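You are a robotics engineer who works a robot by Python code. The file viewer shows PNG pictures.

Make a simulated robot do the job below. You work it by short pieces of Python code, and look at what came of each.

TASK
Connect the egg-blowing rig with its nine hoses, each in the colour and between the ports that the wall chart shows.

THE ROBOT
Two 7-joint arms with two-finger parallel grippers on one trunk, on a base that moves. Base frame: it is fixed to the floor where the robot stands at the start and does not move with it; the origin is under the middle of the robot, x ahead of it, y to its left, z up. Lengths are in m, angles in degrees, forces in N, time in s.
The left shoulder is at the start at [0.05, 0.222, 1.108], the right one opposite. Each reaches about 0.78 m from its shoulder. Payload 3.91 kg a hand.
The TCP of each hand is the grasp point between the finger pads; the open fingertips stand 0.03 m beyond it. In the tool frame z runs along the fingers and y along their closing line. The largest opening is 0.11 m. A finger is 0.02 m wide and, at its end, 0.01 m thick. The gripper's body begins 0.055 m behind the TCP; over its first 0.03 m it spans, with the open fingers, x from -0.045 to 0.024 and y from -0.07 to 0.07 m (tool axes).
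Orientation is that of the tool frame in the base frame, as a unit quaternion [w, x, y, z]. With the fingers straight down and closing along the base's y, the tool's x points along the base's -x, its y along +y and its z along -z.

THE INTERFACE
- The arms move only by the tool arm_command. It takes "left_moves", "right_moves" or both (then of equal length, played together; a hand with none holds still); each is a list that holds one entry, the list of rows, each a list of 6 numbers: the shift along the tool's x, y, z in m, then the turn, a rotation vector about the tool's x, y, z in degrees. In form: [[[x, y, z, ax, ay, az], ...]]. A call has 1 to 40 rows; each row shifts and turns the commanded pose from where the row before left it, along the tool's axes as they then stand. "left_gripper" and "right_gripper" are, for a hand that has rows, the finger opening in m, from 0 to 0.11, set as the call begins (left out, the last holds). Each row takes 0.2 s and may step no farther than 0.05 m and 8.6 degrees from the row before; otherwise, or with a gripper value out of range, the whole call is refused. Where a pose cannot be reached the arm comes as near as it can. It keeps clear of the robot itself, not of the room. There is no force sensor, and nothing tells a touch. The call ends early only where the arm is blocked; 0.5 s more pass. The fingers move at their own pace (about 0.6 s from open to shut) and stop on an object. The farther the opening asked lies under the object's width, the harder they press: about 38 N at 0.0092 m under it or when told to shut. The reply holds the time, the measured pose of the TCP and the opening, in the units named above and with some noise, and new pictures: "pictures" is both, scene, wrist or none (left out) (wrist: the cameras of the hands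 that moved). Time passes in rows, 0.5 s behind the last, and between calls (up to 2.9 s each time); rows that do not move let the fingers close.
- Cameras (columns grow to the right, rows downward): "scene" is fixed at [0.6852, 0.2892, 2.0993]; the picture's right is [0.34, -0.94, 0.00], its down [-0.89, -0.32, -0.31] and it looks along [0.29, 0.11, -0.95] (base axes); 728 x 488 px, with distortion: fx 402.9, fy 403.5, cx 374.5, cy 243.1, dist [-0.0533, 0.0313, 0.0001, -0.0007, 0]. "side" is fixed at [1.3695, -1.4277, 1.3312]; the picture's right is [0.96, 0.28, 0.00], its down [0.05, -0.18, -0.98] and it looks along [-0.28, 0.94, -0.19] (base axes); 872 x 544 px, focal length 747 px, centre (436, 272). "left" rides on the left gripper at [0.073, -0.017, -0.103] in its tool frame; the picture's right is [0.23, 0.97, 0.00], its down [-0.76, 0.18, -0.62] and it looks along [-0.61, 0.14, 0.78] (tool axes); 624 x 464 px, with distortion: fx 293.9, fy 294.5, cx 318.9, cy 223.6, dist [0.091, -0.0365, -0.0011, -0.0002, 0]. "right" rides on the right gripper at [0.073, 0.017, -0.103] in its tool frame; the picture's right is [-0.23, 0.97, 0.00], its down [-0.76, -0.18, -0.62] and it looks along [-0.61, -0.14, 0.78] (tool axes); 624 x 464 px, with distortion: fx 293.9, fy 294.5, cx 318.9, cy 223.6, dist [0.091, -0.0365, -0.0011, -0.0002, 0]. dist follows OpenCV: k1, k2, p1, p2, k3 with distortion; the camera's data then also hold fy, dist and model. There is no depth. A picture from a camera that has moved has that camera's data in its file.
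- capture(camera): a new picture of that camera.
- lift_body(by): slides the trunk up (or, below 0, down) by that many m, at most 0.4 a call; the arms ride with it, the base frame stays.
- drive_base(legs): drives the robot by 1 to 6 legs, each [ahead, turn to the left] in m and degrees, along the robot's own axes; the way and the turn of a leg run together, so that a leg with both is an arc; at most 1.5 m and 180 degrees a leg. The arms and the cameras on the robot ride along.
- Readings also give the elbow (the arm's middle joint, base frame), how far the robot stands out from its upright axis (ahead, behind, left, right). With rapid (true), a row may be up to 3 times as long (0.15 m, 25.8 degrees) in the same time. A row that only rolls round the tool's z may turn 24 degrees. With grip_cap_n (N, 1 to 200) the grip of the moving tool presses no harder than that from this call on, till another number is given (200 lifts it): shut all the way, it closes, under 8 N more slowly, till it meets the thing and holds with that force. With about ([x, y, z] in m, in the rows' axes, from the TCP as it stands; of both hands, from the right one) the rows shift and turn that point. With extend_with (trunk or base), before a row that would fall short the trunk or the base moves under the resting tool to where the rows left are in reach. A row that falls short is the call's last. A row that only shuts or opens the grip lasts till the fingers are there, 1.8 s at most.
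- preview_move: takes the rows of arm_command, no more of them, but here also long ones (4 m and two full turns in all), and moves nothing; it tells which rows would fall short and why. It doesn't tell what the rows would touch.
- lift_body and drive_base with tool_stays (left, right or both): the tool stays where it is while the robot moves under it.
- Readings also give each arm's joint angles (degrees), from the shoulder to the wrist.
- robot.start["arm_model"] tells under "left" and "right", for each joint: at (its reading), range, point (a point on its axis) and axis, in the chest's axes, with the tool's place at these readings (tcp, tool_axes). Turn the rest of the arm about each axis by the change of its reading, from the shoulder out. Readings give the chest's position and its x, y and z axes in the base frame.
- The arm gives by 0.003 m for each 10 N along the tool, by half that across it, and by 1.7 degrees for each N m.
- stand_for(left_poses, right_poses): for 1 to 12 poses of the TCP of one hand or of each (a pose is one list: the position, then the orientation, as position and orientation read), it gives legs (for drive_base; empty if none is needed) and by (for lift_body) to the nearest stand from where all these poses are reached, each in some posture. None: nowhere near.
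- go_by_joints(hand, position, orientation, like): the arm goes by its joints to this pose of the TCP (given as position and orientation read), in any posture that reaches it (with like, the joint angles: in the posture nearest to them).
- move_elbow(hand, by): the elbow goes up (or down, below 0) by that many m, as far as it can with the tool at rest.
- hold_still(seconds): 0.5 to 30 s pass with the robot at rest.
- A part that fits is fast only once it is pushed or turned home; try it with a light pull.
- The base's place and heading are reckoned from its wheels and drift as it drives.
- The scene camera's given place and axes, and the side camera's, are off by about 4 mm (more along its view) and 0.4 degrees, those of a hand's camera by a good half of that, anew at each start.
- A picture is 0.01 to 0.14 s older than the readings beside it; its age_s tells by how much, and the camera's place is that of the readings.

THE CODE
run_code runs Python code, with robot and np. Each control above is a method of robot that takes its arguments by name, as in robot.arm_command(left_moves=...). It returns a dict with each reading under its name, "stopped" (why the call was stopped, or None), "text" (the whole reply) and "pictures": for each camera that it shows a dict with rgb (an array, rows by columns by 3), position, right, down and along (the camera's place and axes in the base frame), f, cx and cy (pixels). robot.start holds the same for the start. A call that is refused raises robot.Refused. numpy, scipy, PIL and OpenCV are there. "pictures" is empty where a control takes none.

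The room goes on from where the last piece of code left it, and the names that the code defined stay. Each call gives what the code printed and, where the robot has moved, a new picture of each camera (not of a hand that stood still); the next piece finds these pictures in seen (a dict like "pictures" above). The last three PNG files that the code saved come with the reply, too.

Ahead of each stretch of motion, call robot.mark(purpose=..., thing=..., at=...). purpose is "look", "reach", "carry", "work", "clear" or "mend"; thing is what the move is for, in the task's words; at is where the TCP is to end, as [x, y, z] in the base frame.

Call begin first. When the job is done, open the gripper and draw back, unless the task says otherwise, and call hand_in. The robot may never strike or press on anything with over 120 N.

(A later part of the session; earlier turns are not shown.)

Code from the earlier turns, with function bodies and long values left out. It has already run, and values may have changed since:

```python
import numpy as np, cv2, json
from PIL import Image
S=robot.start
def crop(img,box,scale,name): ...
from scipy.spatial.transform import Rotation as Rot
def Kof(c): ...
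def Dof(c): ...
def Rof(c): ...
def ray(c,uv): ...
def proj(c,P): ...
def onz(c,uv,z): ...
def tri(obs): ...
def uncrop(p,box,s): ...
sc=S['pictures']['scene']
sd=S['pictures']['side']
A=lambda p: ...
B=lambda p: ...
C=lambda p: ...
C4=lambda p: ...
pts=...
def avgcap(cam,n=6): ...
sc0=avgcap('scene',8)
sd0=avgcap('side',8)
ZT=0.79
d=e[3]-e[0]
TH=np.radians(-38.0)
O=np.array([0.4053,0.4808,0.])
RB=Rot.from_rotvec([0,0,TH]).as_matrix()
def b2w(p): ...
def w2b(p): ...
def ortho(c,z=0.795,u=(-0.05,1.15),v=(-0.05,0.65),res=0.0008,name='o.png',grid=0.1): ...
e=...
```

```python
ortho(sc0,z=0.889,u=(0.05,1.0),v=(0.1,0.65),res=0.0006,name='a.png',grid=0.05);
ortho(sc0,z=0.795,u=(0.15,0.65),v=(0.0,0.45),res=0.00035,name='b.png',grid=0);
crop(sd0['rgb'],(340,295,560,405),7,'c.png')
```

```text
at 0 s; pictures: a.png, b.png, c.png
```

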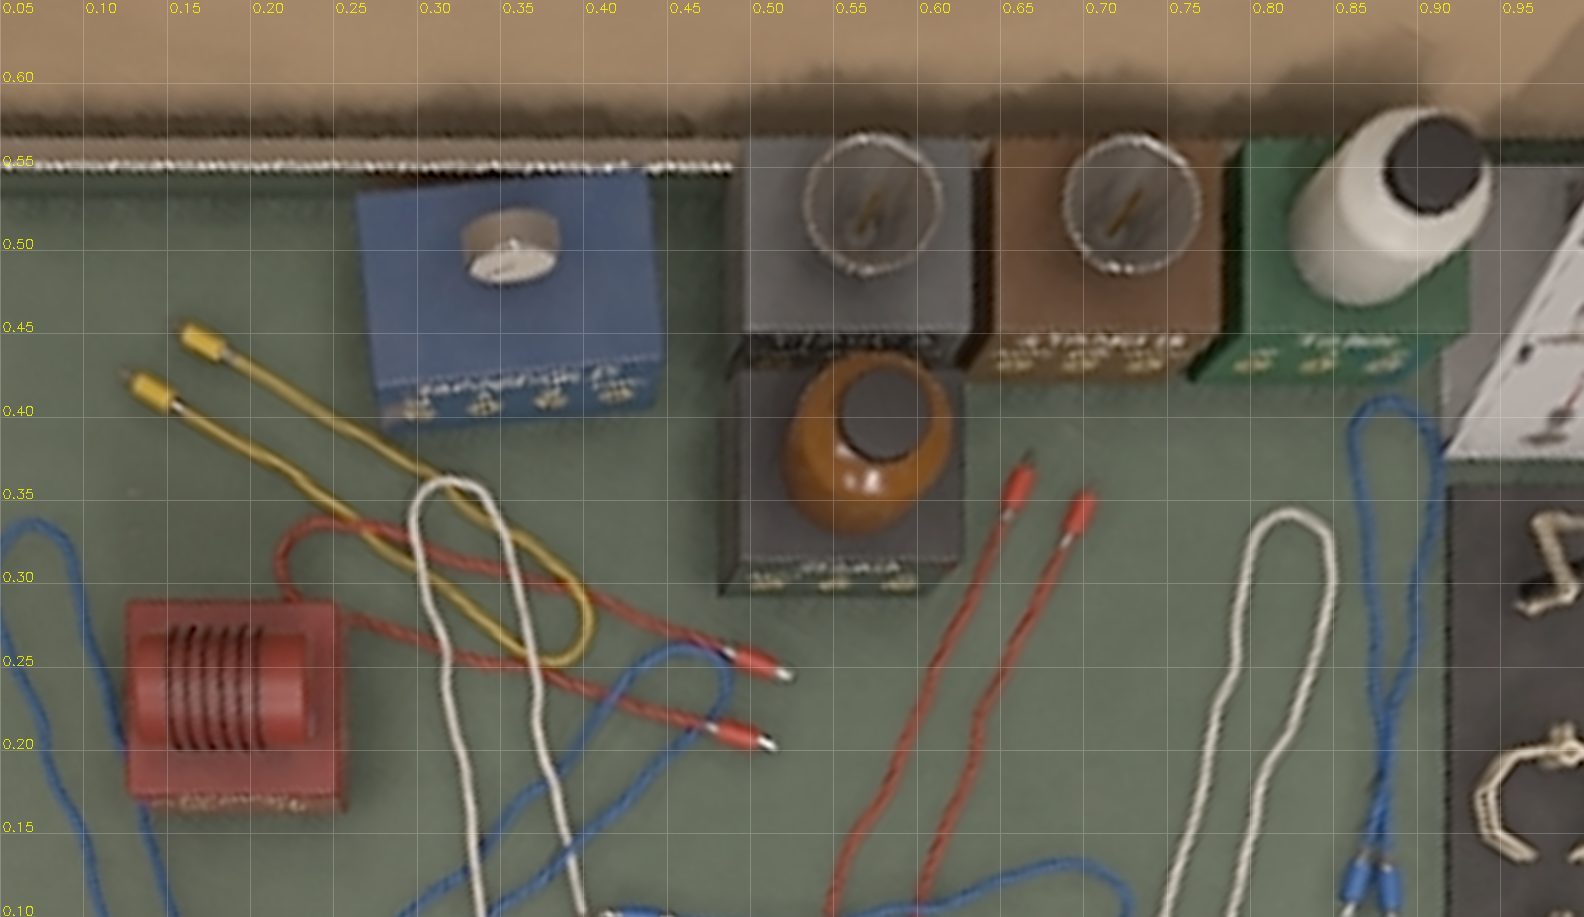

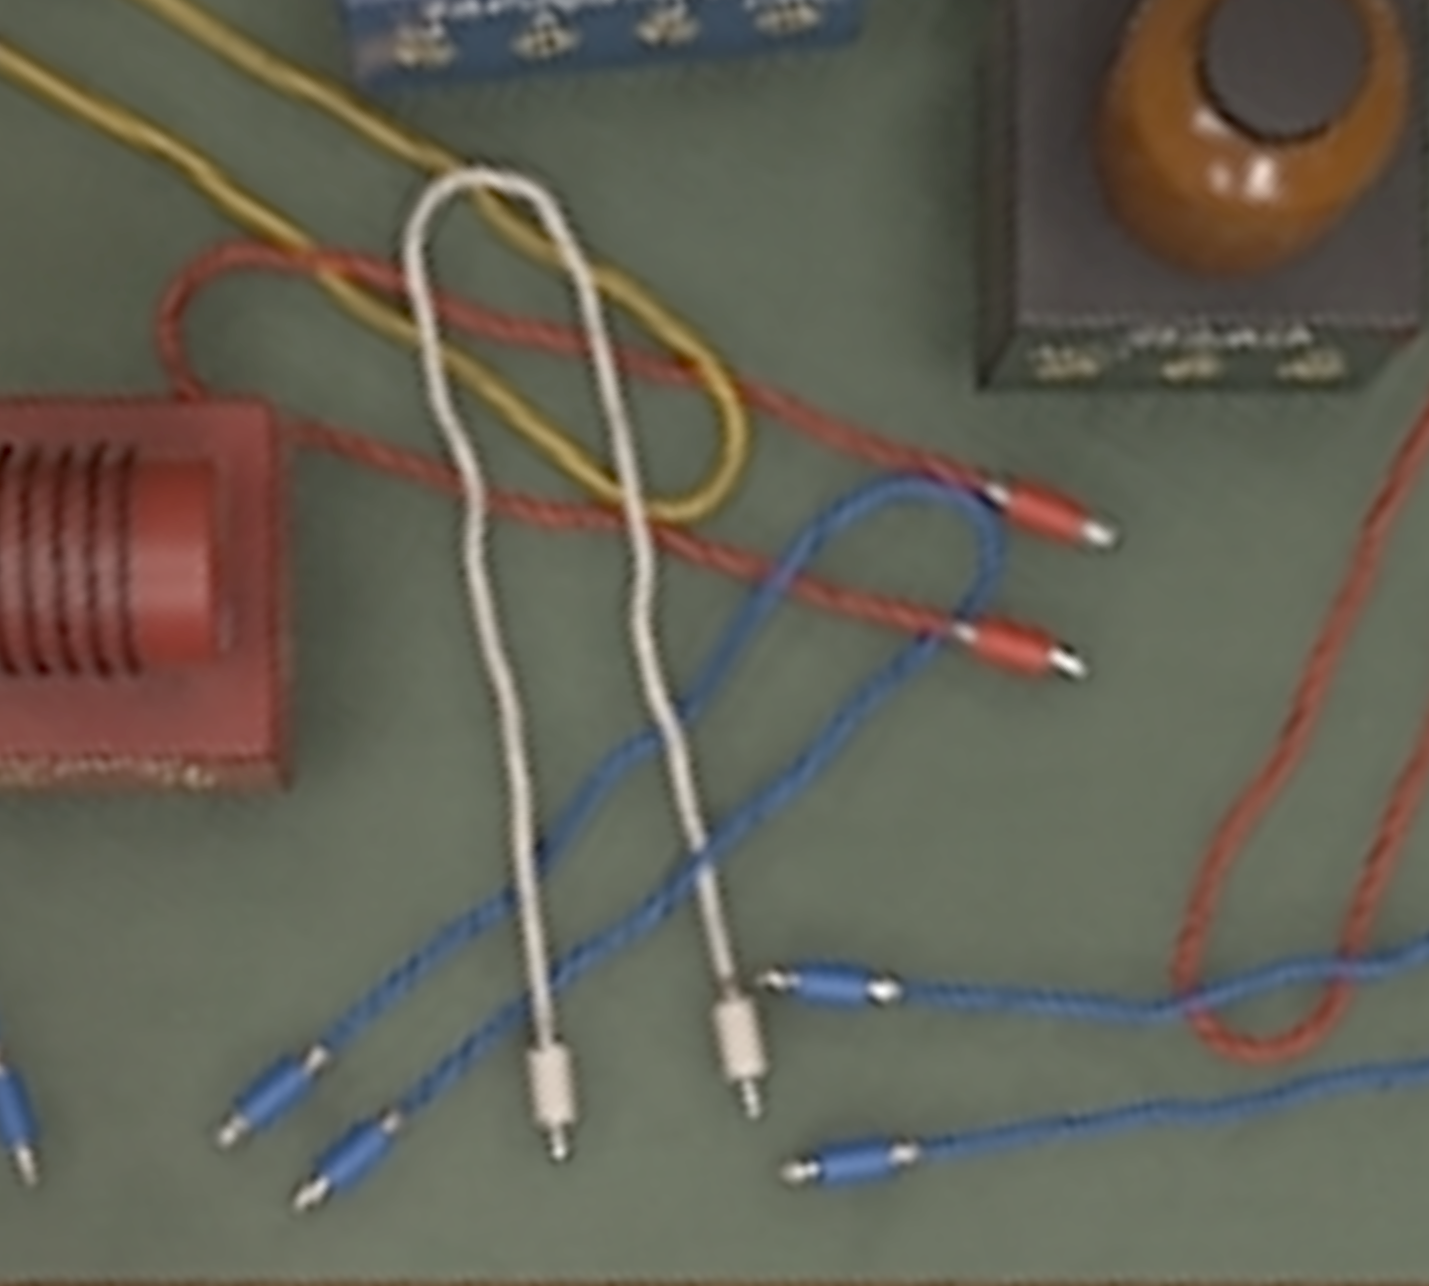

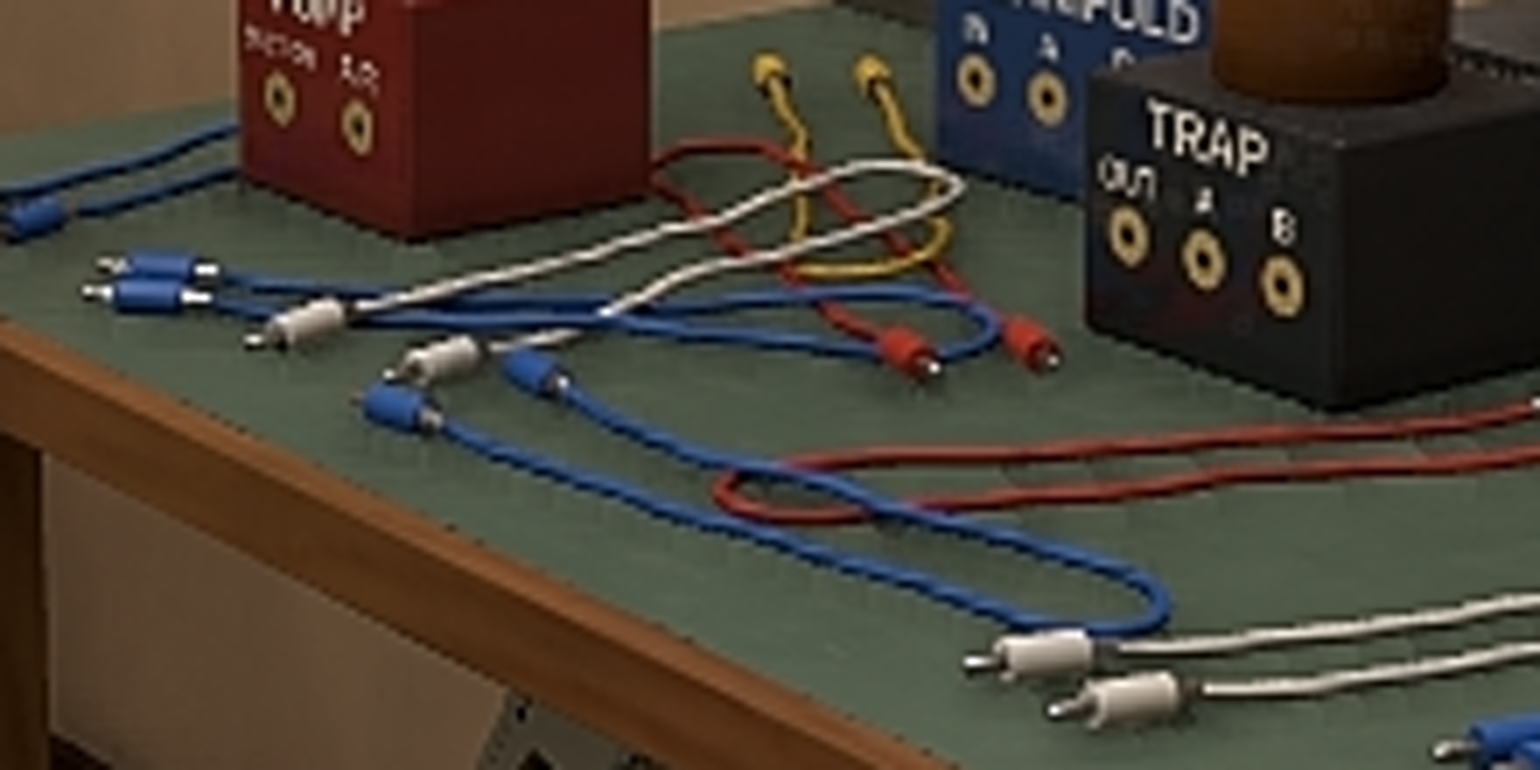

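```python
def onplane(c,uv,n,p0):
    o,d=ray(c,uv);n=np.array(n,float);return o+d*((np.array(p0)-o)@n)/(d@n)
for nm,uv,y in [('rknee',(85,520),-0.15),('rknee front',(116,520),-0.15),('lknee',(150,485),0.12),('lknee front',(181,485),0.12),('hip front',(96,332),0.0),('head',(133,95),0)]:
    print(nm,onplane(sd,uv,[0,1,0],[0,y,0]))
vdir=RB[:,1]
for nm,uv,v in [('leg top',(337,357),0.03),('shelf front left',(350,466),0.03),('poster bl',(375,478),0.0),('poster br',(460,543),0.0),('poster tl',(413,393),0.1),('leg2',(562,470),0.03),('apron bot',(295,333),0)]:
    print(nm,w2b(onplane(sd,uv,vdir,b2w([0,v,0]))))
def bright(im,g=0.6): return (255*(im/255.)**g).astype(np.uint8)
crop(bright(sd0['rgb']),(0,290,640,544),2.4,'a.png')
rc=S['pictures']['right'];lc=S['pictures']['left']
crop(bright(rc['rgb']),(312,0,624,300),3,'b.png')
crop(bright(lc['rgb']),(140,40,460,300),4,'c.png')
```

```text
rknee [ 0.1602 -0.15    0.4612]
rknee front [ 0.2455 -0.15    0.4746]
lknee [0.126  0.12   0.4124]
lknee front [0.2218 0.12   0.426 ]
hip front [ 0.1025 -0.      0.8597]
head [0.2556 0.     1.4091]
leg top [0.1474 0.03   0.7132]
shelf front left [0.2081 0.03   0.4117]
poster bl [ 0.3946 -0.      0.4585]
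poster br [ 0.7528 -0.      0.4491]
poster tl [0.4223 0.1    0.674 ]
leg2 [1.0213 0.03   0.7154]
apron bot [-0.0574 -0.      0.7413]
at 0 s; pictures: a.png, b.png, c.png
```

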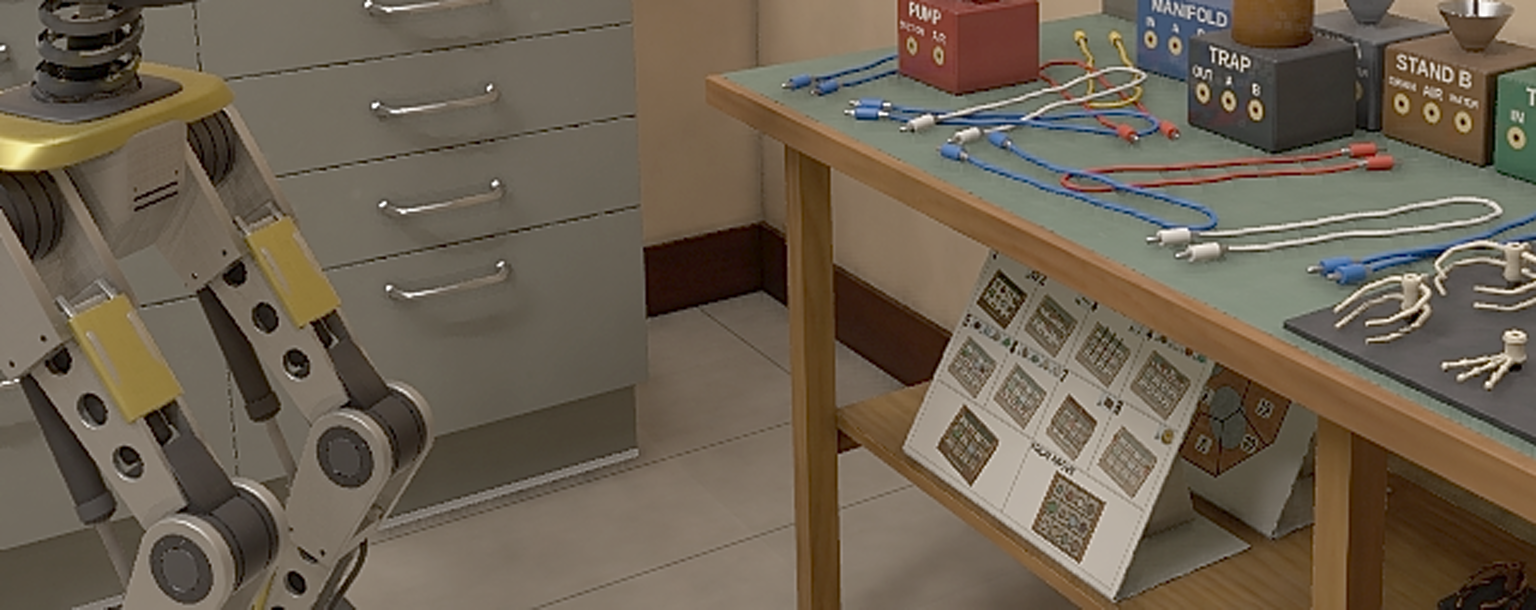

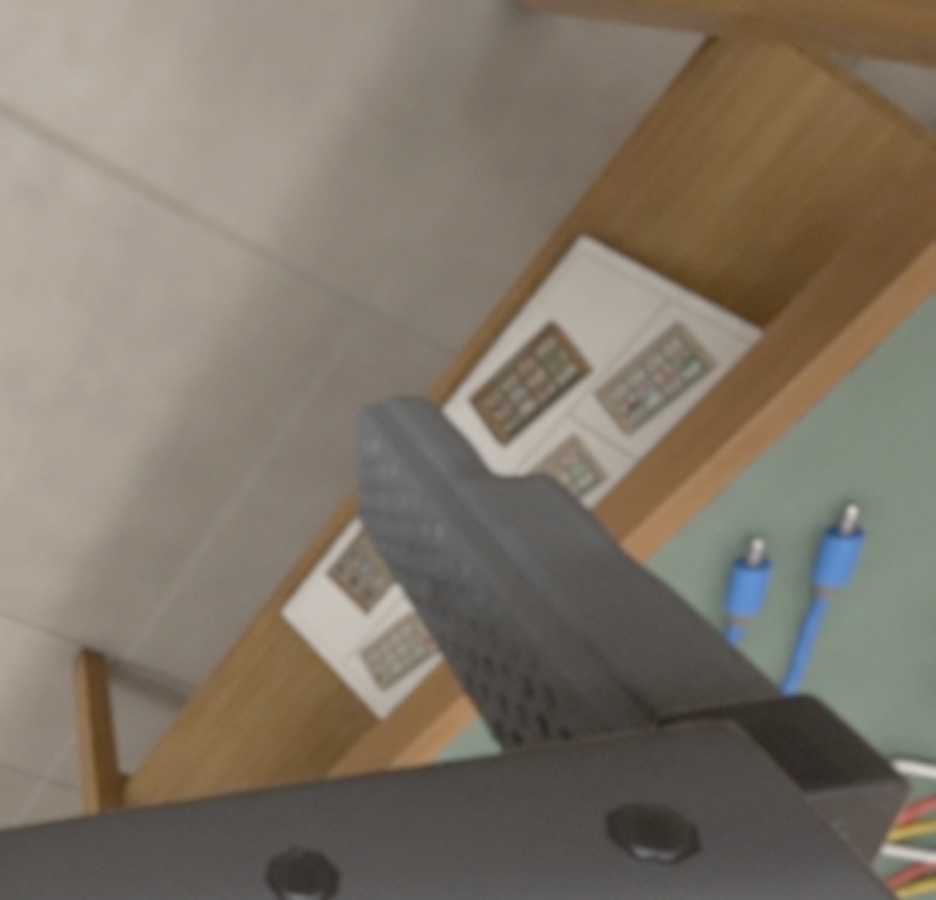

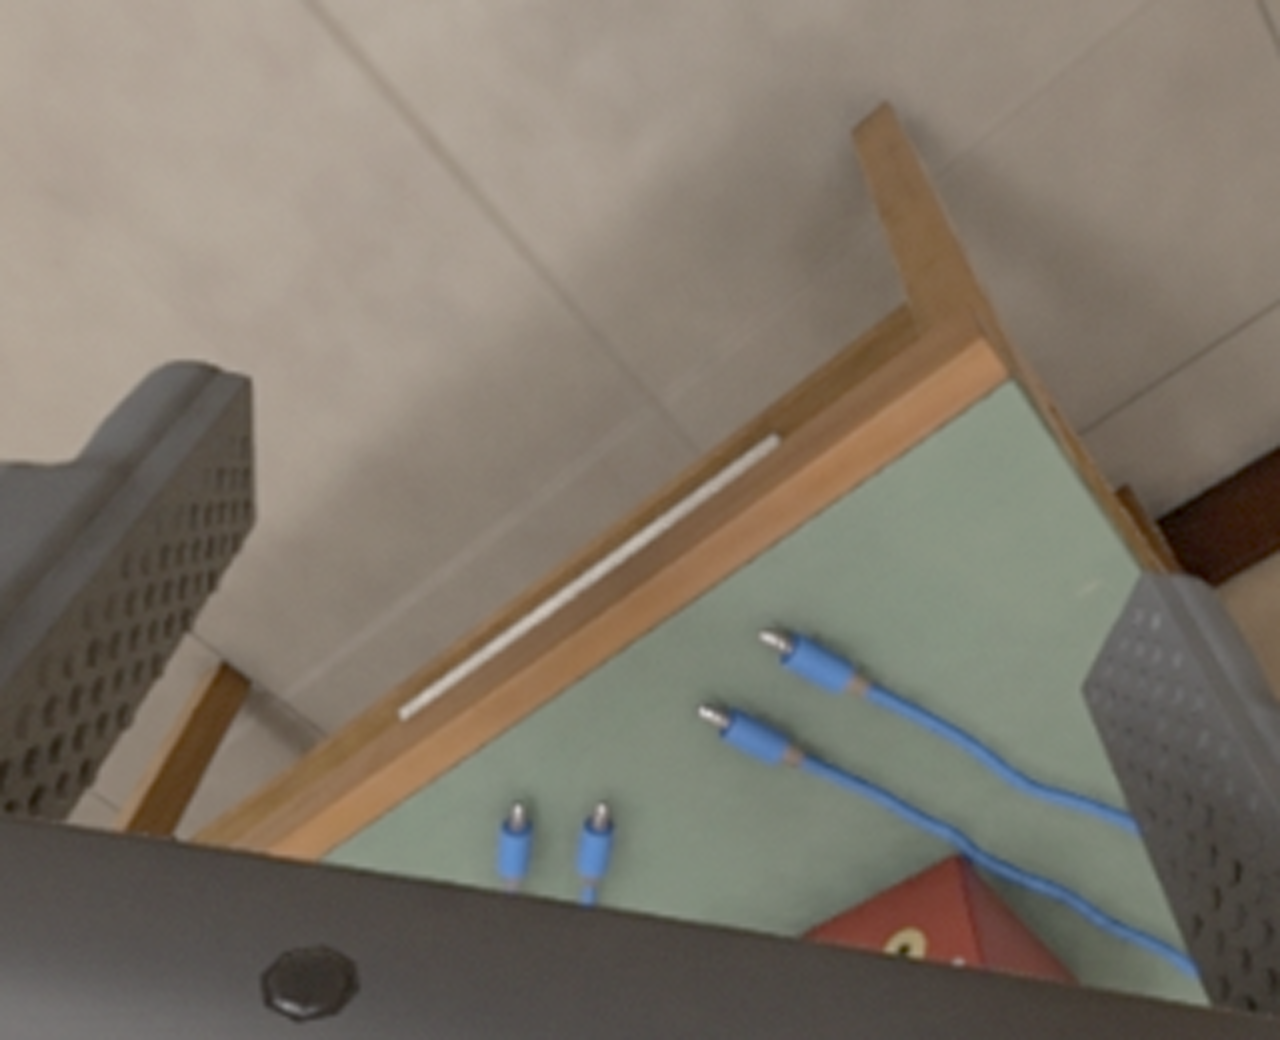

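```python
a=lambda p:uncrop(p,(0,290),2.4);b=lambda p:uncrop(p,(312,0),3);c=lambda p:uncrop(p,(140,40),4)
for nm,obs in {'poster bl':[(sd,a((903,450))),(rc,b((583,236))),(lc,c((775,435)))],'poster br':[(sd,a((1113,601))),(rc,b((282,611))),(lc,c((400,713)))],
 'shelf fl':[(sd,a((838,412))),(rc,b((712,36))),(lc,c((905,306)))],'corner':[(sd,a((722,76))),(lc,c((1010,380))),(sc,C4((328,1300)))]}.items():
    P,e=tri(obs);print(nm,w2b(P),np.round(e,4))
AM=S['arm_model']
def fk(hand,q,full=False):
    m=AM[hand];R=np.eye(3);t=np.zeros(3);axs=[];ps=[]
    for i in range(7):
        ax=np.array(m['axis'][i]);ax/=np.linalg.norm(ax);p=np.array(m['point'][i])
        axs.append(R@ax);ps.append(R@p+t)
        th=np.radians(q[i]-m['at'][i]);Kx=np.array([[0,-ax[2],ax[1]],[ax[2],0,-ax[0]],[-ax[1],ax[0],0]])
        Ri=np.eye(3)+np.sin(th)*Kx+(1-np.cos(th))*Kx@Kx
        t=R@(p-Ri@p)+t;R=R@Ri
    P=R@np.array(m['tcp'])+t;Rt=R@np.array(m['tool_axes']).T
    return (P,Rt,np.array(axs),np.array(ps)) if full else (P,Rt)
for h in ['left','right']:
    print(fk(h,S[h+'_joint angles'])[0]+S['chest position'],S[h+'_position'])
    P,R_,ax,ps=fk(h,[0,0,0,2,0,0,0],True);print(P,'\n',R_,'\n',np.hstack([ax,ps]))
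def graspR(yaw,tilt,cam='back',roll=0):
    # bench frame; yaw: direction of plug tip (deg from +u); fingers lean toward tip by tilt
    y=np.radians(yaw);t=np.radians(tilt);f=np.array([np.cos(y),np.sin(y),0]);up=np.array([0,0,1.])
    z=np.sin(t)*f-np.cos(t)*up;x=-np.cos(t)*f-np.sin(t)*up
    if cam!='back': x=-x
    R=np.stack([x,np.cross(z,x),z],1)
    return Rot.from_rotvec(f*np.radians(roll)).as_matrix()@R
def quat(R): q=Rot.from_matrix(R).as_quat();return [q[3],q[0],q[1],q[2]]
def pose_list(p,R): return list(b2w(p))+quat(RB@R)
def tcp_for(pc,R,d=0.026): return np.array(pc)-R[:,2]*d
R=graspR(90,30)
r=robot.stand_for(left_poses=[pose_list(tcp_for([0.30,0.41,0.832],R),R),pose_list(tcp_for([0.56,0.44,0.832],R),R)],right_poses=[pose_list(tcp_for([0.9,0.44,0.832],R),R),pose_list(tcp_for([0.6,0.44,0.832],R),R)])
print(r['text'])
```

```text
poster bl [0.1744 0.1316 0.3334] [0.0027 0.004  0.0026]
poster br [0.5921 0.1324 0.3314] [0.0028 0.0038 0.0022]
shelf fl [0.0437 0.1112 0.3388] [0.0048 0.0063 0.0018]
corner [-0.0058 -0.0038  0.7854] [0.0031 0.0047 0.0058]
[0.3401 0.3676 1.0627] [0.3406, 0.367, 1.0621]
[ 0.0667  0.2223 -0.7759] 
 [[-0.9994  0.      0.0349]
 [ 0.      1.      0.0001]
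 [-0.0349  0.0001 -0.9994]] 
 [[ 0.     -1.      0.      0.05    0.1578  0.    ]
 [ 1.      0.      0.      0.05    0.2222  0.    ]
 [ 0.     -0.      1.      0.05    0.2222 -0.0893]
 [-0.     -1.     -0.0001  0.0701  0.2222 -0.2976]
 [-0.0349 -0.0001  0.9994  0.0533  0.2222 -0.3903]
 [-0.     -1.     -0.0001  0.0601  0.2222 -0.5861]
 [-0.0349 -0.0001  0.9994  0.0621  0.2222 -0.641 ]]
[0.4012 0.0434 1.0568] [0.4014, 0.0438, 1.0573]
[ 0.0667 -0.2222 -0.776 ] 
 [[-0.9994  0.0001  0.0349]
 [ 0.0001  1.     -0.    ]
 [-0.0349 -0.     -0.9994]] 
 [[ 0.     -1.      0.      0.05   -0.1578  0.    ]
 [-1.      0.     -0.      0.05   -0.2222  0.    ]
 [ 0.0001  0.     -1.      0.05   -0.2222 -0.0893]
 [-0.     -1.      0.      0.07   -0.2221 -0.2976]
 [ 0.0349  0.     -0.9994  0.0532 -0.2221 -0.3905]
 [-0.     -1.      0.      0.06   -0.2221 -0.5862]
 [ 0.0349 -0.     -0.9994  0.062  -0.2222 -0.6411]]
legs: None
by: None
at 0 s; pictures: scene, side
```

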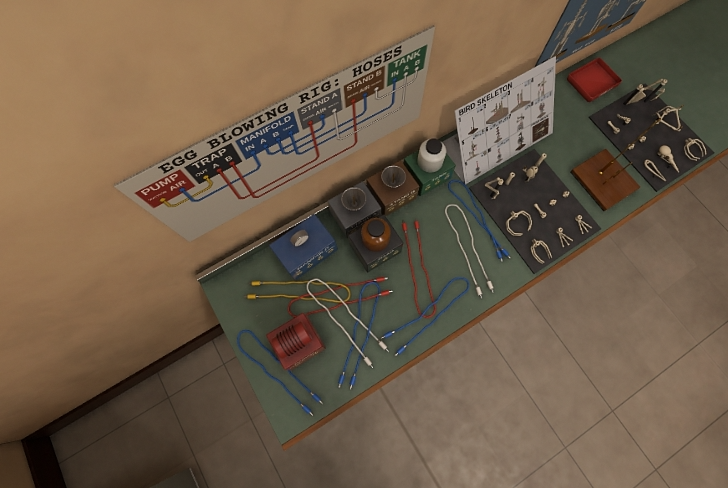

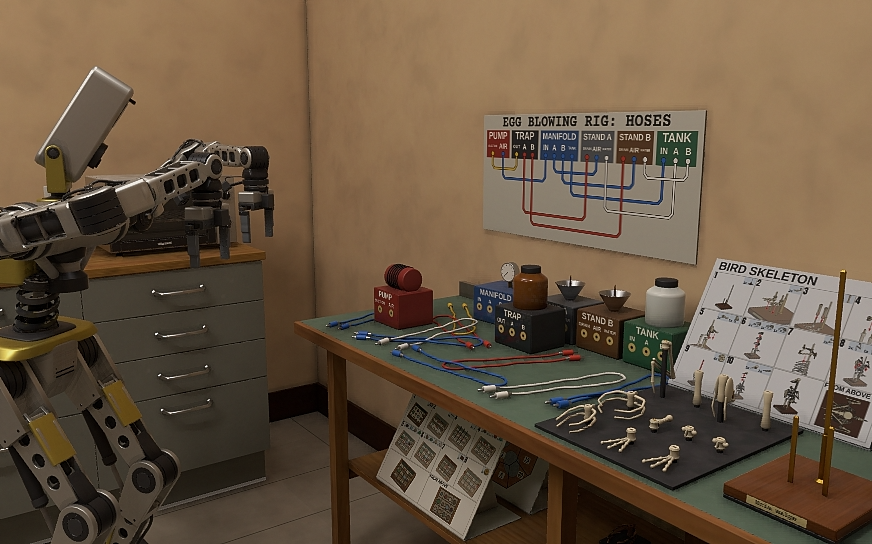

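```python
LIM=np.array(AM['left']['range'])
def ik(hand,P,R,q0,iters=60,null=0.0):
    q=np.array(q0,float)
    for it in range(iters):
        p,r,ax,ps=fk(hand,q,True)
        e=np.hstack([P-p,0.3*Rot.from_matrix(R@r.T).as_rotvec()])
        if np.linalg.norm(e)<2e-4 and (null==0 or it>15): break
        J=np.vstack([np.cross(ax,p-ps).T,0.3*ax.T])
        Ji=J.T@np.linalg.inv(J@J.T+2e-4*np.eye(6))
        dq=Ji@e
        if null and it<iters-15:
            x=(q-LIM.mean(1))/(np.diff(LIM)[:,0]/2);dq+=(np.eye(7)-Ji@J)@(-null*x**3)
        m=np.abs(dq).max()
        if m>0.3:dq*=0.3/m
        q=np.clip(q+np.degrees(dq),LIM[:,0]+2,LIM[:,1]-2)
    return q,np.linalg.norm(e)
def chestB(u,v,z=1.108): return np.array([u,v,z]),Rot.from_rotvec([0,0,np.pi/2]).as_matrix()
def test(hand,pc,R,ch,q0,d=0.026):
    p=tcp_for(pc,R,d);return ik(hand,ch[1].T@(p-ch[0]),ch[1].T@R,q0,80,0.3)
ch=chestB(0.49,-0.21)
seedL=[40,50,-10,70,60,-60,0];seedR=[40,50,10,70,-60,-60,0]
rng=np.random.default_rng(0)
def multi(hand,pc,R,ch,n=14):
    out=[]
    for i in range(n):
        q0=np.array([rng.uniform(0,100),rng.uniform(10,100),rng.uniform(-70,70),rng.uniform(30,110),rng.uniform(-150,150),rng.uniform(-100,100),rng.uniform(-160,160)])
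        q,e=test(hand,pc,R,ch,q0)
        if e<1e-3:
            el=fk(hand,q,True)[3][3]
            if not any(np.abs(q-o[0]).max()<25 for o in out): out.append((q,el))
    return out
cases=[('right','TankB',[0.906,0.44,0.832],90),('right','StA1',[0.52,0.44,0.832],90),('right','W2b',[0.814,0.06,0.798],-95),('right','R1a',[0.514,0.27,0.798],-20),('right','B3b',[0.445,0.04,0.798],188),('left','Man4',[0.425,0.42,0.832],95),('left','B2',[0.245,0.066,0.798],220)]
for h,n,pc,yaw in cases:
    print(h,n)
    for q,el in multi(h,pc,graspR(yaw,25),ch): print('   ',q.round(),el.round(2))
crop(bright(sd0['rgb']),(150,130,300,280),7,'a.png')
```

```text
right TankB
    [ 76.  44. -79.  49.  80. -60.   4.] [ 0.27 -0.42 -0.05]
    [ 76.  -3.  78.  48. -54. -71. -48.] [ 0.34 -0.23 -0.07]
    [ 60.   8.  35.  49. -14. -82. -31.] [ 0.31 -0.27 -0.13]
    [ 63.  39. -45.  49.  56. -70.  -0.] [ 0.27 -0.4  -0.1 ]
right StA1
    [  86.    3. -101.   49. -106.   62. -127.] [ 0.35 -0.22 -0.03]
    [ 69.   0. -61.  49.  38. -77.  42.] [ 0.33 -0.21 -0.1 ]
    [ 79.   4. -86.  49.  61. -68.  50.] [ 0.34 -0.22 -0.05]
right W2b
    [111. -21. 139. 115.  56.  54. -59.] [ 0.32 -0.13  0.09]
    [ 46.  73. -63. 115. -90.  99.  45.] [ 0.13 -0.5  -0.07]
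right R1a
    [  84.   -9. -107.   47.  -90.   98.  -14.] [ 0.34 -0.16 -0.04]
    [  70.   -9.  -75.   47.   56. -112.  162.] [ 0.32 -0.16 -0.1 ]
right B3b
    [ 46.  24. -76. 127.  56. -83.  -6.] [ 0.26 -0.32 -0.19]
    [  94.   17. -119.  127. -113.   41. -161.] [ 0.34 -0.29  0.01]
    [  76.   24. -103.  127.   65.  -59.    8.] [ 0.32 -0.33 -0.07]
left Man4
    [ 59.   3. -45.  62.  23. -87.  42.] [ 0.31  0.22 -0.14]
    [  48.  -20.   -3.   62.  161.   88. -164.] [ 0.27  0.12 -0.17]
    [  88.   11. -104.   62. -108.   64. -117.] [ 0.35  0.26 -0.02]
left B2
    [ 74.  51. -97. 124. -99. 103.  25.] [ 0.24  0.44 -0.06]
    [  81.   51. -105.  124.   84.  -98. -154.] [ 0.25  0.44 -0.04]
at 0 s; pictures: a.png
```

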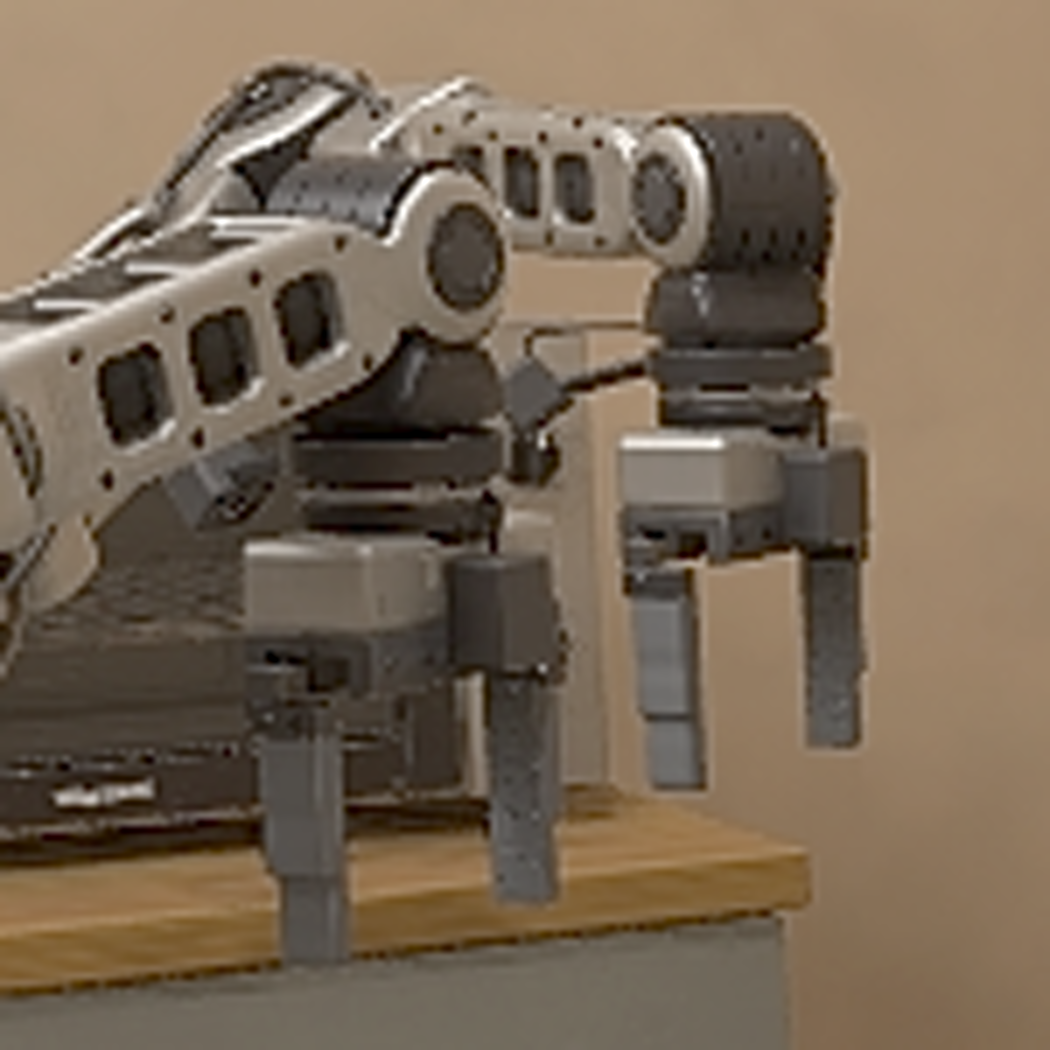

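```python
def simlegs(legs,p=np.array([-0.0234,-0.6284]),h=38.):
    p=p.copy()
    for d,t in legs:
        ch_=d if t==0 else d*np.sin(np.radians(t/2))/np.radians(t/2)
        p+=ch_*np.array([np.cos(np.radians(h+t/2)),np.sin(np.radians(h+t/2))]);h+=t
    return p,h
legs=[[0.29,-30],[0.385,82],[0.0,0]]
from scipy.optimize import fsolve
sol=fsolve(lambda x:simlegs([[x[0],-30],[0.36,82],[x[1],0]])[0]-[0.49,-0.22],[0.3,0.1])
legs=[[float(sol[0]),-30],[0.36,82],[float(sol[1]),0]];print(legs,simlegs(legs))
robot.mark(purpose='reach',thing='hoses of the egg-blowing rig',at=[float(x) for x in b2w([0.446,0.18,1.057])])
r=robot.drive_base(legs=legs);print(r['text'])
```

```text
[[0.3262165845329464, -30], [0.36, 82], [0.033293620438950046, 0]] (array([ 0.49, -0.22]), 90.0)
time: 6.4
left_position: [0.5836, 0.5007, 1.062]
left_orientation: [0.001, -0.432, 0.902, 0.0]
left_gripper_width: 0.11
left_joint angles: [-2.8, 117.3, 14.7, 113.4, 119.5, -89.0, 27.4]
left_elbow: [0.3258, 0.3693, 1.2528]
right_position: [0.8733, 0.3457, 1.056]
right_orientation: [0.001, -0.432, 0.902, -0.001]
right_gripper_width: 0.1103
right_joint angles: [101.9, 5.2, -78.1, 84.2, -79.1, 103.9, -98.4]
right_elbow: [1.0488, 0.1282, 1.1728]
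trunk travel left (down, up): [-0.35, 0.132]
robot x, y, heading: [0.6556, 0.0105, 51.0]
stands out: [0.446, 0.293, 0.557, 0.293]
chest position: [0.6548, 0.0066, 1.1078]
chest axes: [[0.6283, 0.778, -0.0005], [-0.778, 0.6283, 0.0], [0.0003, 0.0004, 1.0]]
cut short: leg 2
at 6 s; pictures: scene, right, left, side
```

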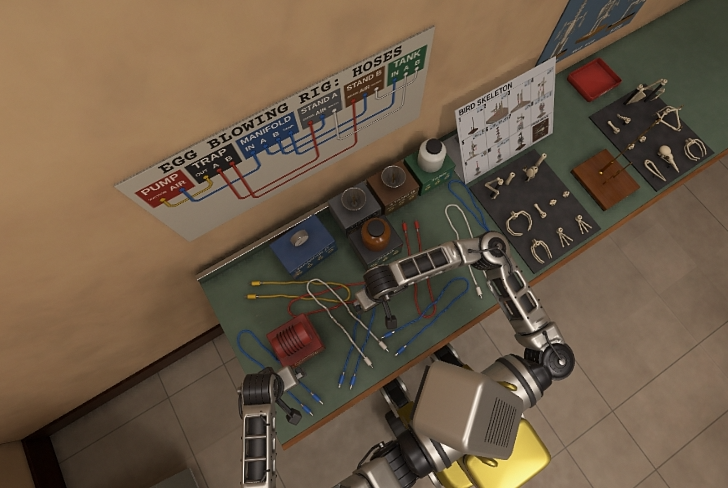

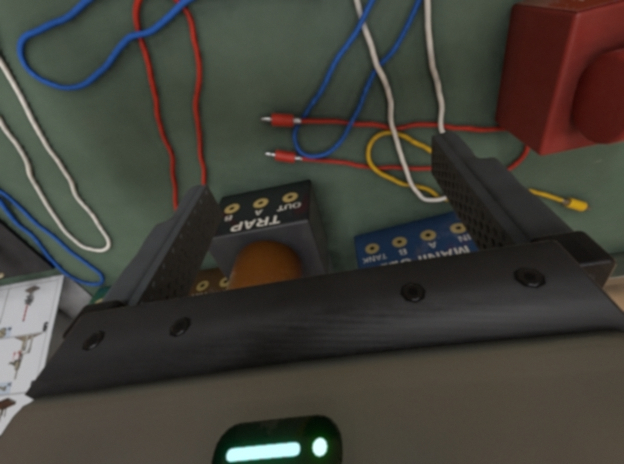

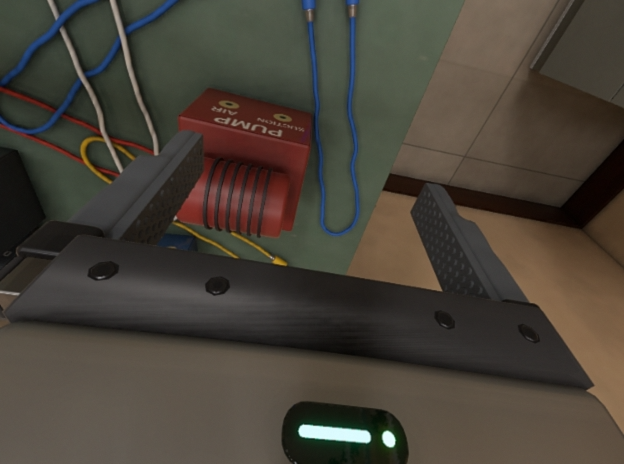

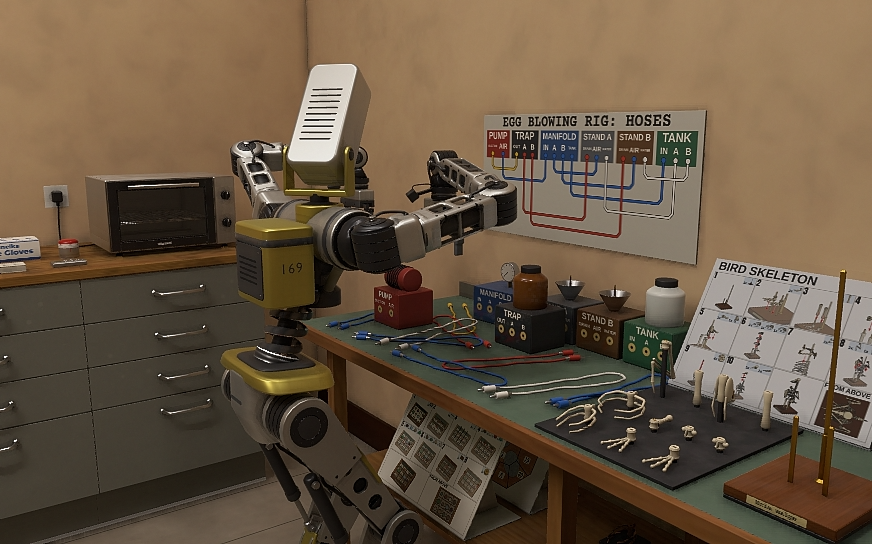

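```python
print(r['stopped'],w2b(r['chest position']))
st1=r
R1c=avgcap('right',4);L1c=avgcap('left',4)
rr=robot.capture(camera='right');print(rr['text'])
ortho(R1c,z=0.797,u=(0.1,1.0),v=(0.05,0.55),res=0.0006,name='a.png',grid=0.05);
ortho(sc0,z=0.797,u=(0.1,1.0),v=(0.05,0.55),res=0.0006,name='b.png',grid=0.05);
crop(bright(R1c['rgb'],0.8),(180,90,500,310),5,'c.png')
```

```text
None [ 0.4886 -0.2201  1.1078]
taken
at 6 s; pictures: a.png, b.png, c.png
```

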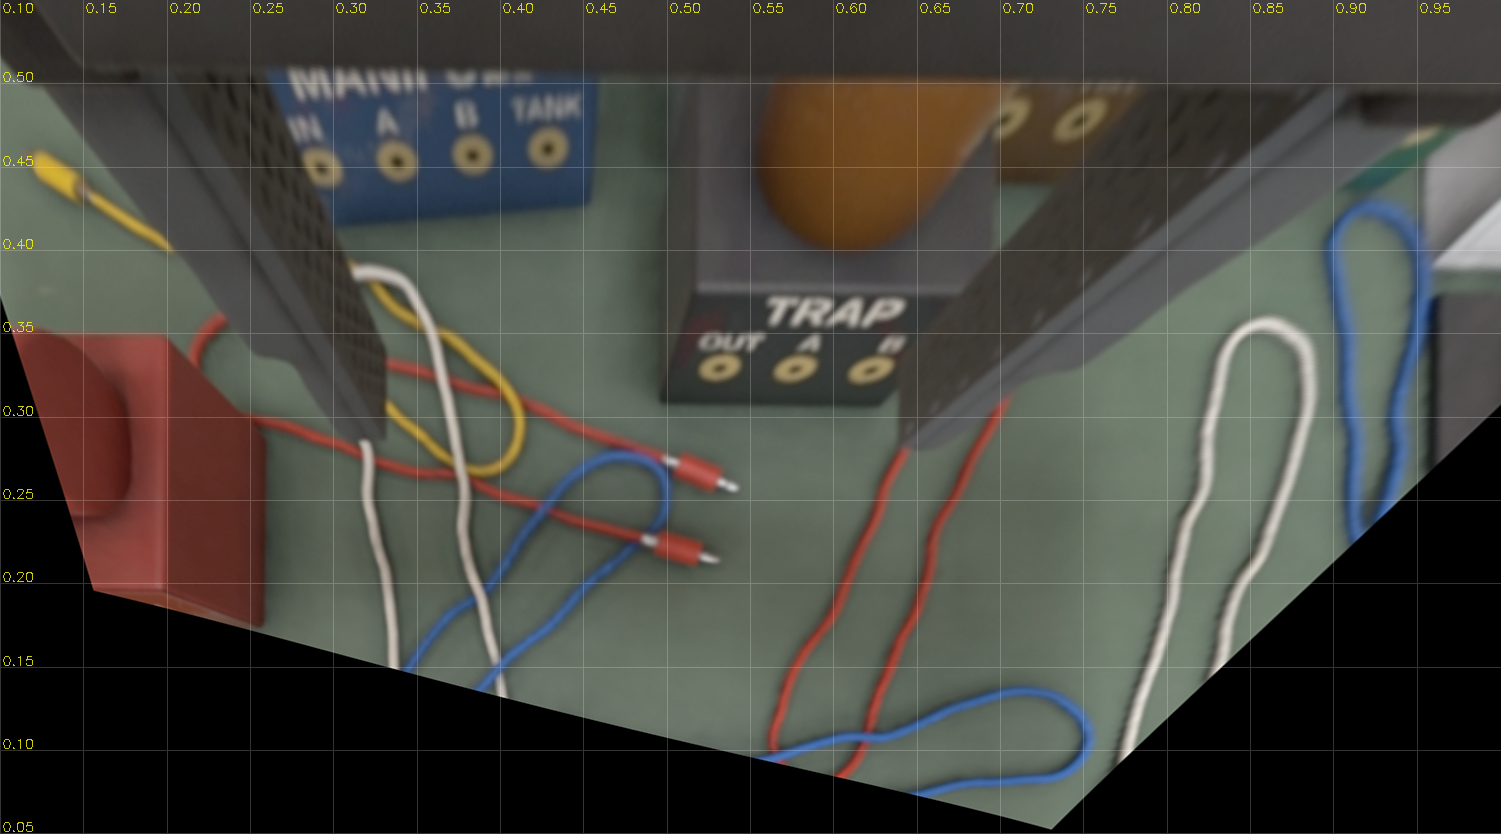

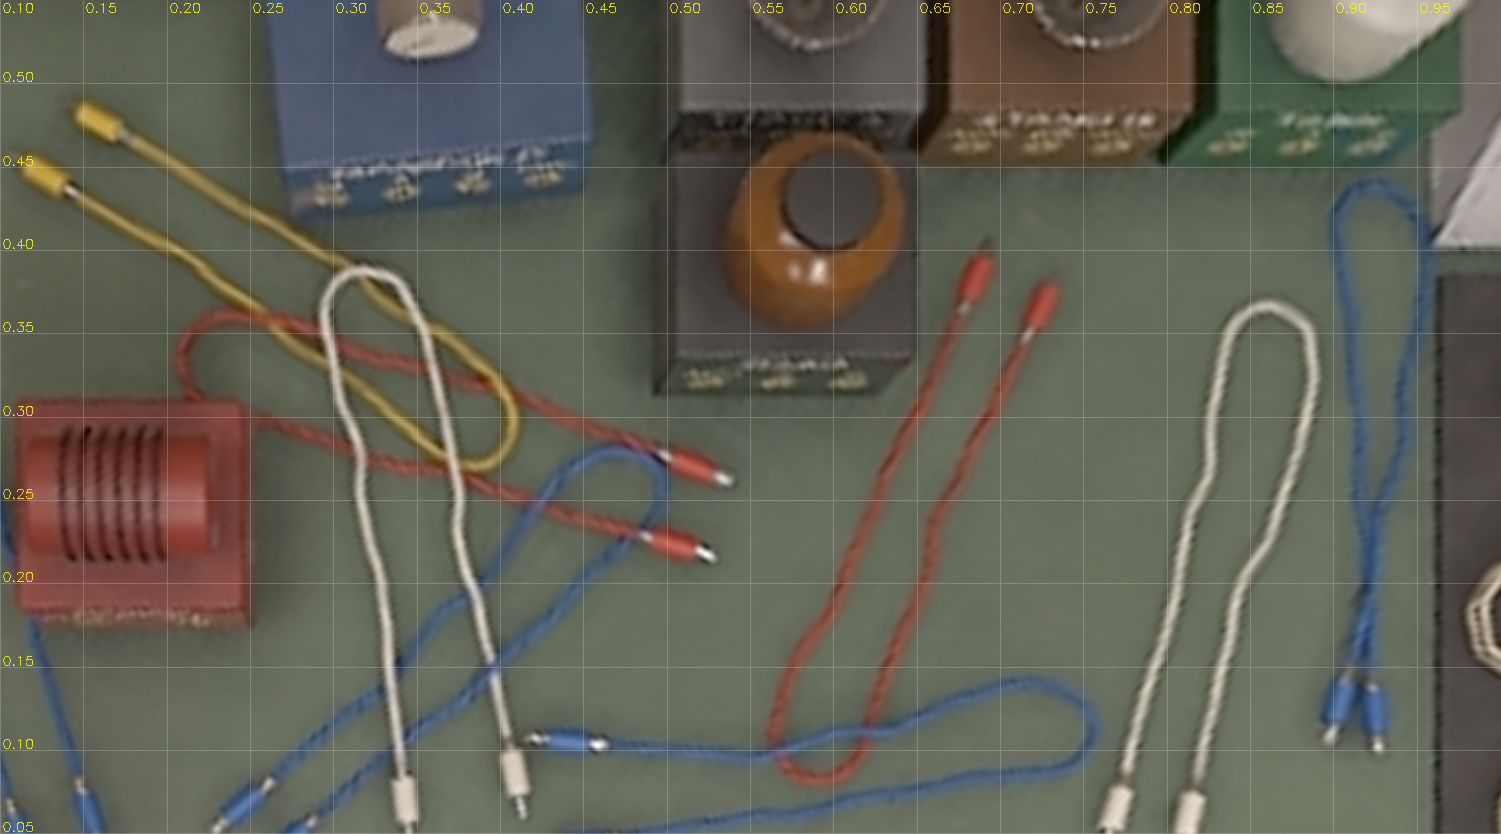

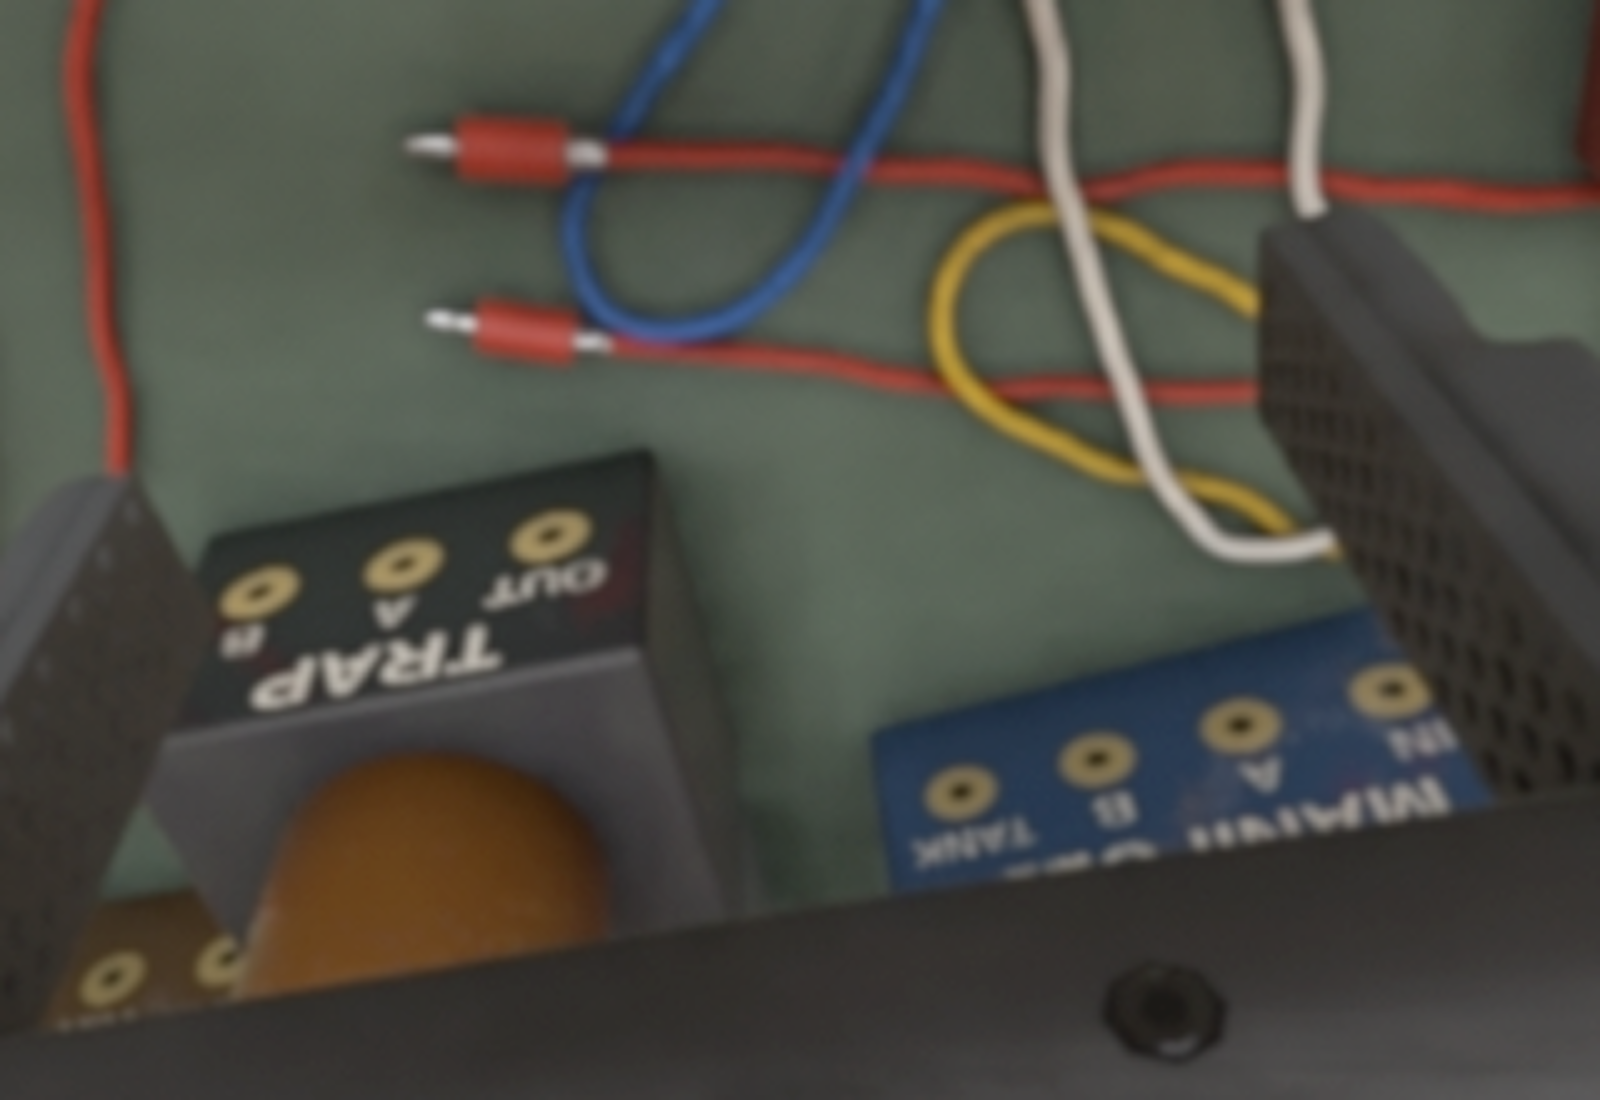

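```python
def avgcap(cam,n=6):
    ps=[robot.capture(camera=cam)['pictures'][cam] for _ in range(n)]
    p=dict(ps[0]);p['rgb']=np.mean([q['rgb'].astype(float) for q in ps],0).round().astype(np.uint8)
    for k in ['position','right','down','along']: p[k]=np.mean([q[k] for q in ps],0)
    p['spread']=np.std([q['position'] for q in ps],0);return p
R1c=avgcap('right',8);L1c=avgcap('left',8);print(R1c['spread'],L1c['spread'],R1c['position'],st1['right_position'])
def Rq(q): return Rot.from_quat([q[1],q[2],q[3],q[0]]).as_matrix()
for h,c in [('right',R1c),('left',L1c)]:
    for st,cc in [(S,S['pictures'][h]),(st1,c)]:
        Rt=Rq(st[h+'_orientation']);print(h,Rt.T@(cc['position']-st[h+'_position']),(Rt.T@Rof(cc)).T.ravel())
def nomcam(h):
    s=1 if h=='right' else -1
    p=np.array([0.073,0.017*s,-0.103]);al=np.array([-0.6066,-0.1416*s,0.7823]);ri=np.array([-0.2272*s,0.9738,0]);dn=np.cross(al,ri)
    c=dict(S['pictures'][h]);c.update(position=p,right=ri,down=dn,along=al);return c
def view(img,box,s,marks=(),g=0.7,name=None,ticks=True):
    x0,y0,x1,y1=[int(v) for v in box]
    pad=200;im=cv2.copyMakeBorder(img,pad,pad,pad,pad,cv2.BORDER_CONSTANT)
    im=cv2.resize(bright(im[y0+pad:y1+pad,x0+pad:x1+pad],g),None,fx=s,fy=s,interpolation=cv2.INTER_CUBIC)
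    T=lambda p:(int(round((p[0]-x0+.5)*s-.5)),int(round((p[1]-y0+.5)*s-.5)))
    for m in marks:
        pts_,col=m[0],m[1];kind=m[2] if len(m)>2 else 'x'
        pts_=np.atleast_2d(pts_)
        if kind=='x':
            for p in pts_: cv2.drawMarker(im,T(p),col,cv2.MARKER_CROSS,9,1)
        else: cv2.polylines(im,[np.array([T(p) for p in pts_])],kind=='c',col,1,cv2.LINE_AA)
    if ticks:
        for x in range((x0//10+1)*10,x1,10): cv2.line(im,(T((x,0))[0],0),(T((x,0))[0],6),(255,255,0),1); (x%20==0) and cv2.putText(im,str(x),(T((x,0))[0]-12,18),0,0.4,(255,255,0),1)
        for y in range((y0//10+1)*10,y1,10): cv2.line(im,(0,T((0,y))[1]),(6,T((0,y))[1]),(255,255,0),1); (y%20==0) and cv2.putText(im,str(y),(8,T((0,y))[1]+4),0,0.4,(255,255,0),1)
    if name: Image.fromarray(im).save(name)
    return im
ims=[]
for h,c in [('right',R1c),('left',L1c)]:
    nc=nomcam(h);row=[]
    for sy in (-1,1):
        pl=proj(nc,[[0.01,sy*0.055,-0.03],[0.01,sy*0.055,0.03],[-0.01,sy*0.055,0.03],[-0.01,sy*0.055,-0.03]])
        p2=proj(nc,[[0.01,sy*0.055,0.03],[0.01,sy*0.065,0.03],[0.01,sy*0.065,0.0]])
        cx,cy=pl[1:3].mean(0);print(h,sy,pl[1:3].ravel())
        row.append(view(c['rgb'],(int(cx)-55,int(cy)-30,int(cx)+55,int(cy)+55),6,[(pl,(255,0,0),'l'),(p2,(255,0,0),'l')]))
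    ims.append(np.hstack(row))
Image.fromarray(np.vstack(ims)).save('a.png')
```

```text
[0. 0. 0.] [0. 0. 0.] [0.8131 0.2999 1.1593] [0.8733, 0.3457, 1.056]
right [ 0.0733  0.0164 -0.1024] [-0.2247  0.9744  0.0004 -0.7624 -0.1756 -0.6229 -0.6069 -0.1402  0.7823]
right [ 0.0733  0.0179 -0.1034] [-0.2279  0.9737 -0.0035 -0.762  -0.1805 -0.6219 -0.6062 -0.1391  0.7831]
left [ 0.0742 -0.0156 -0.1039] [ 0.2277  0.9737 -0.0005 -0.7629  0.1781 -0.6215 -0.6051  0.1419  0.7834]
left [ 0.072  -0.0148 -0.1028] [ 0.2246  0.9745 -0.0027 -0.764   0.1744 -0.6212 -0.6049  0.1415  0.7836]
right -1 [209.8537 180.3666 226.564  211.2636]
right 1 [431.262  132.245  430.7128 170.6606]
left -1 [206.4776 132.2181 207.0339 170.645 ]
left 1 [427.8965 180.3791 411.2016 211.2667]
at 6 s; pictures: a.png
```

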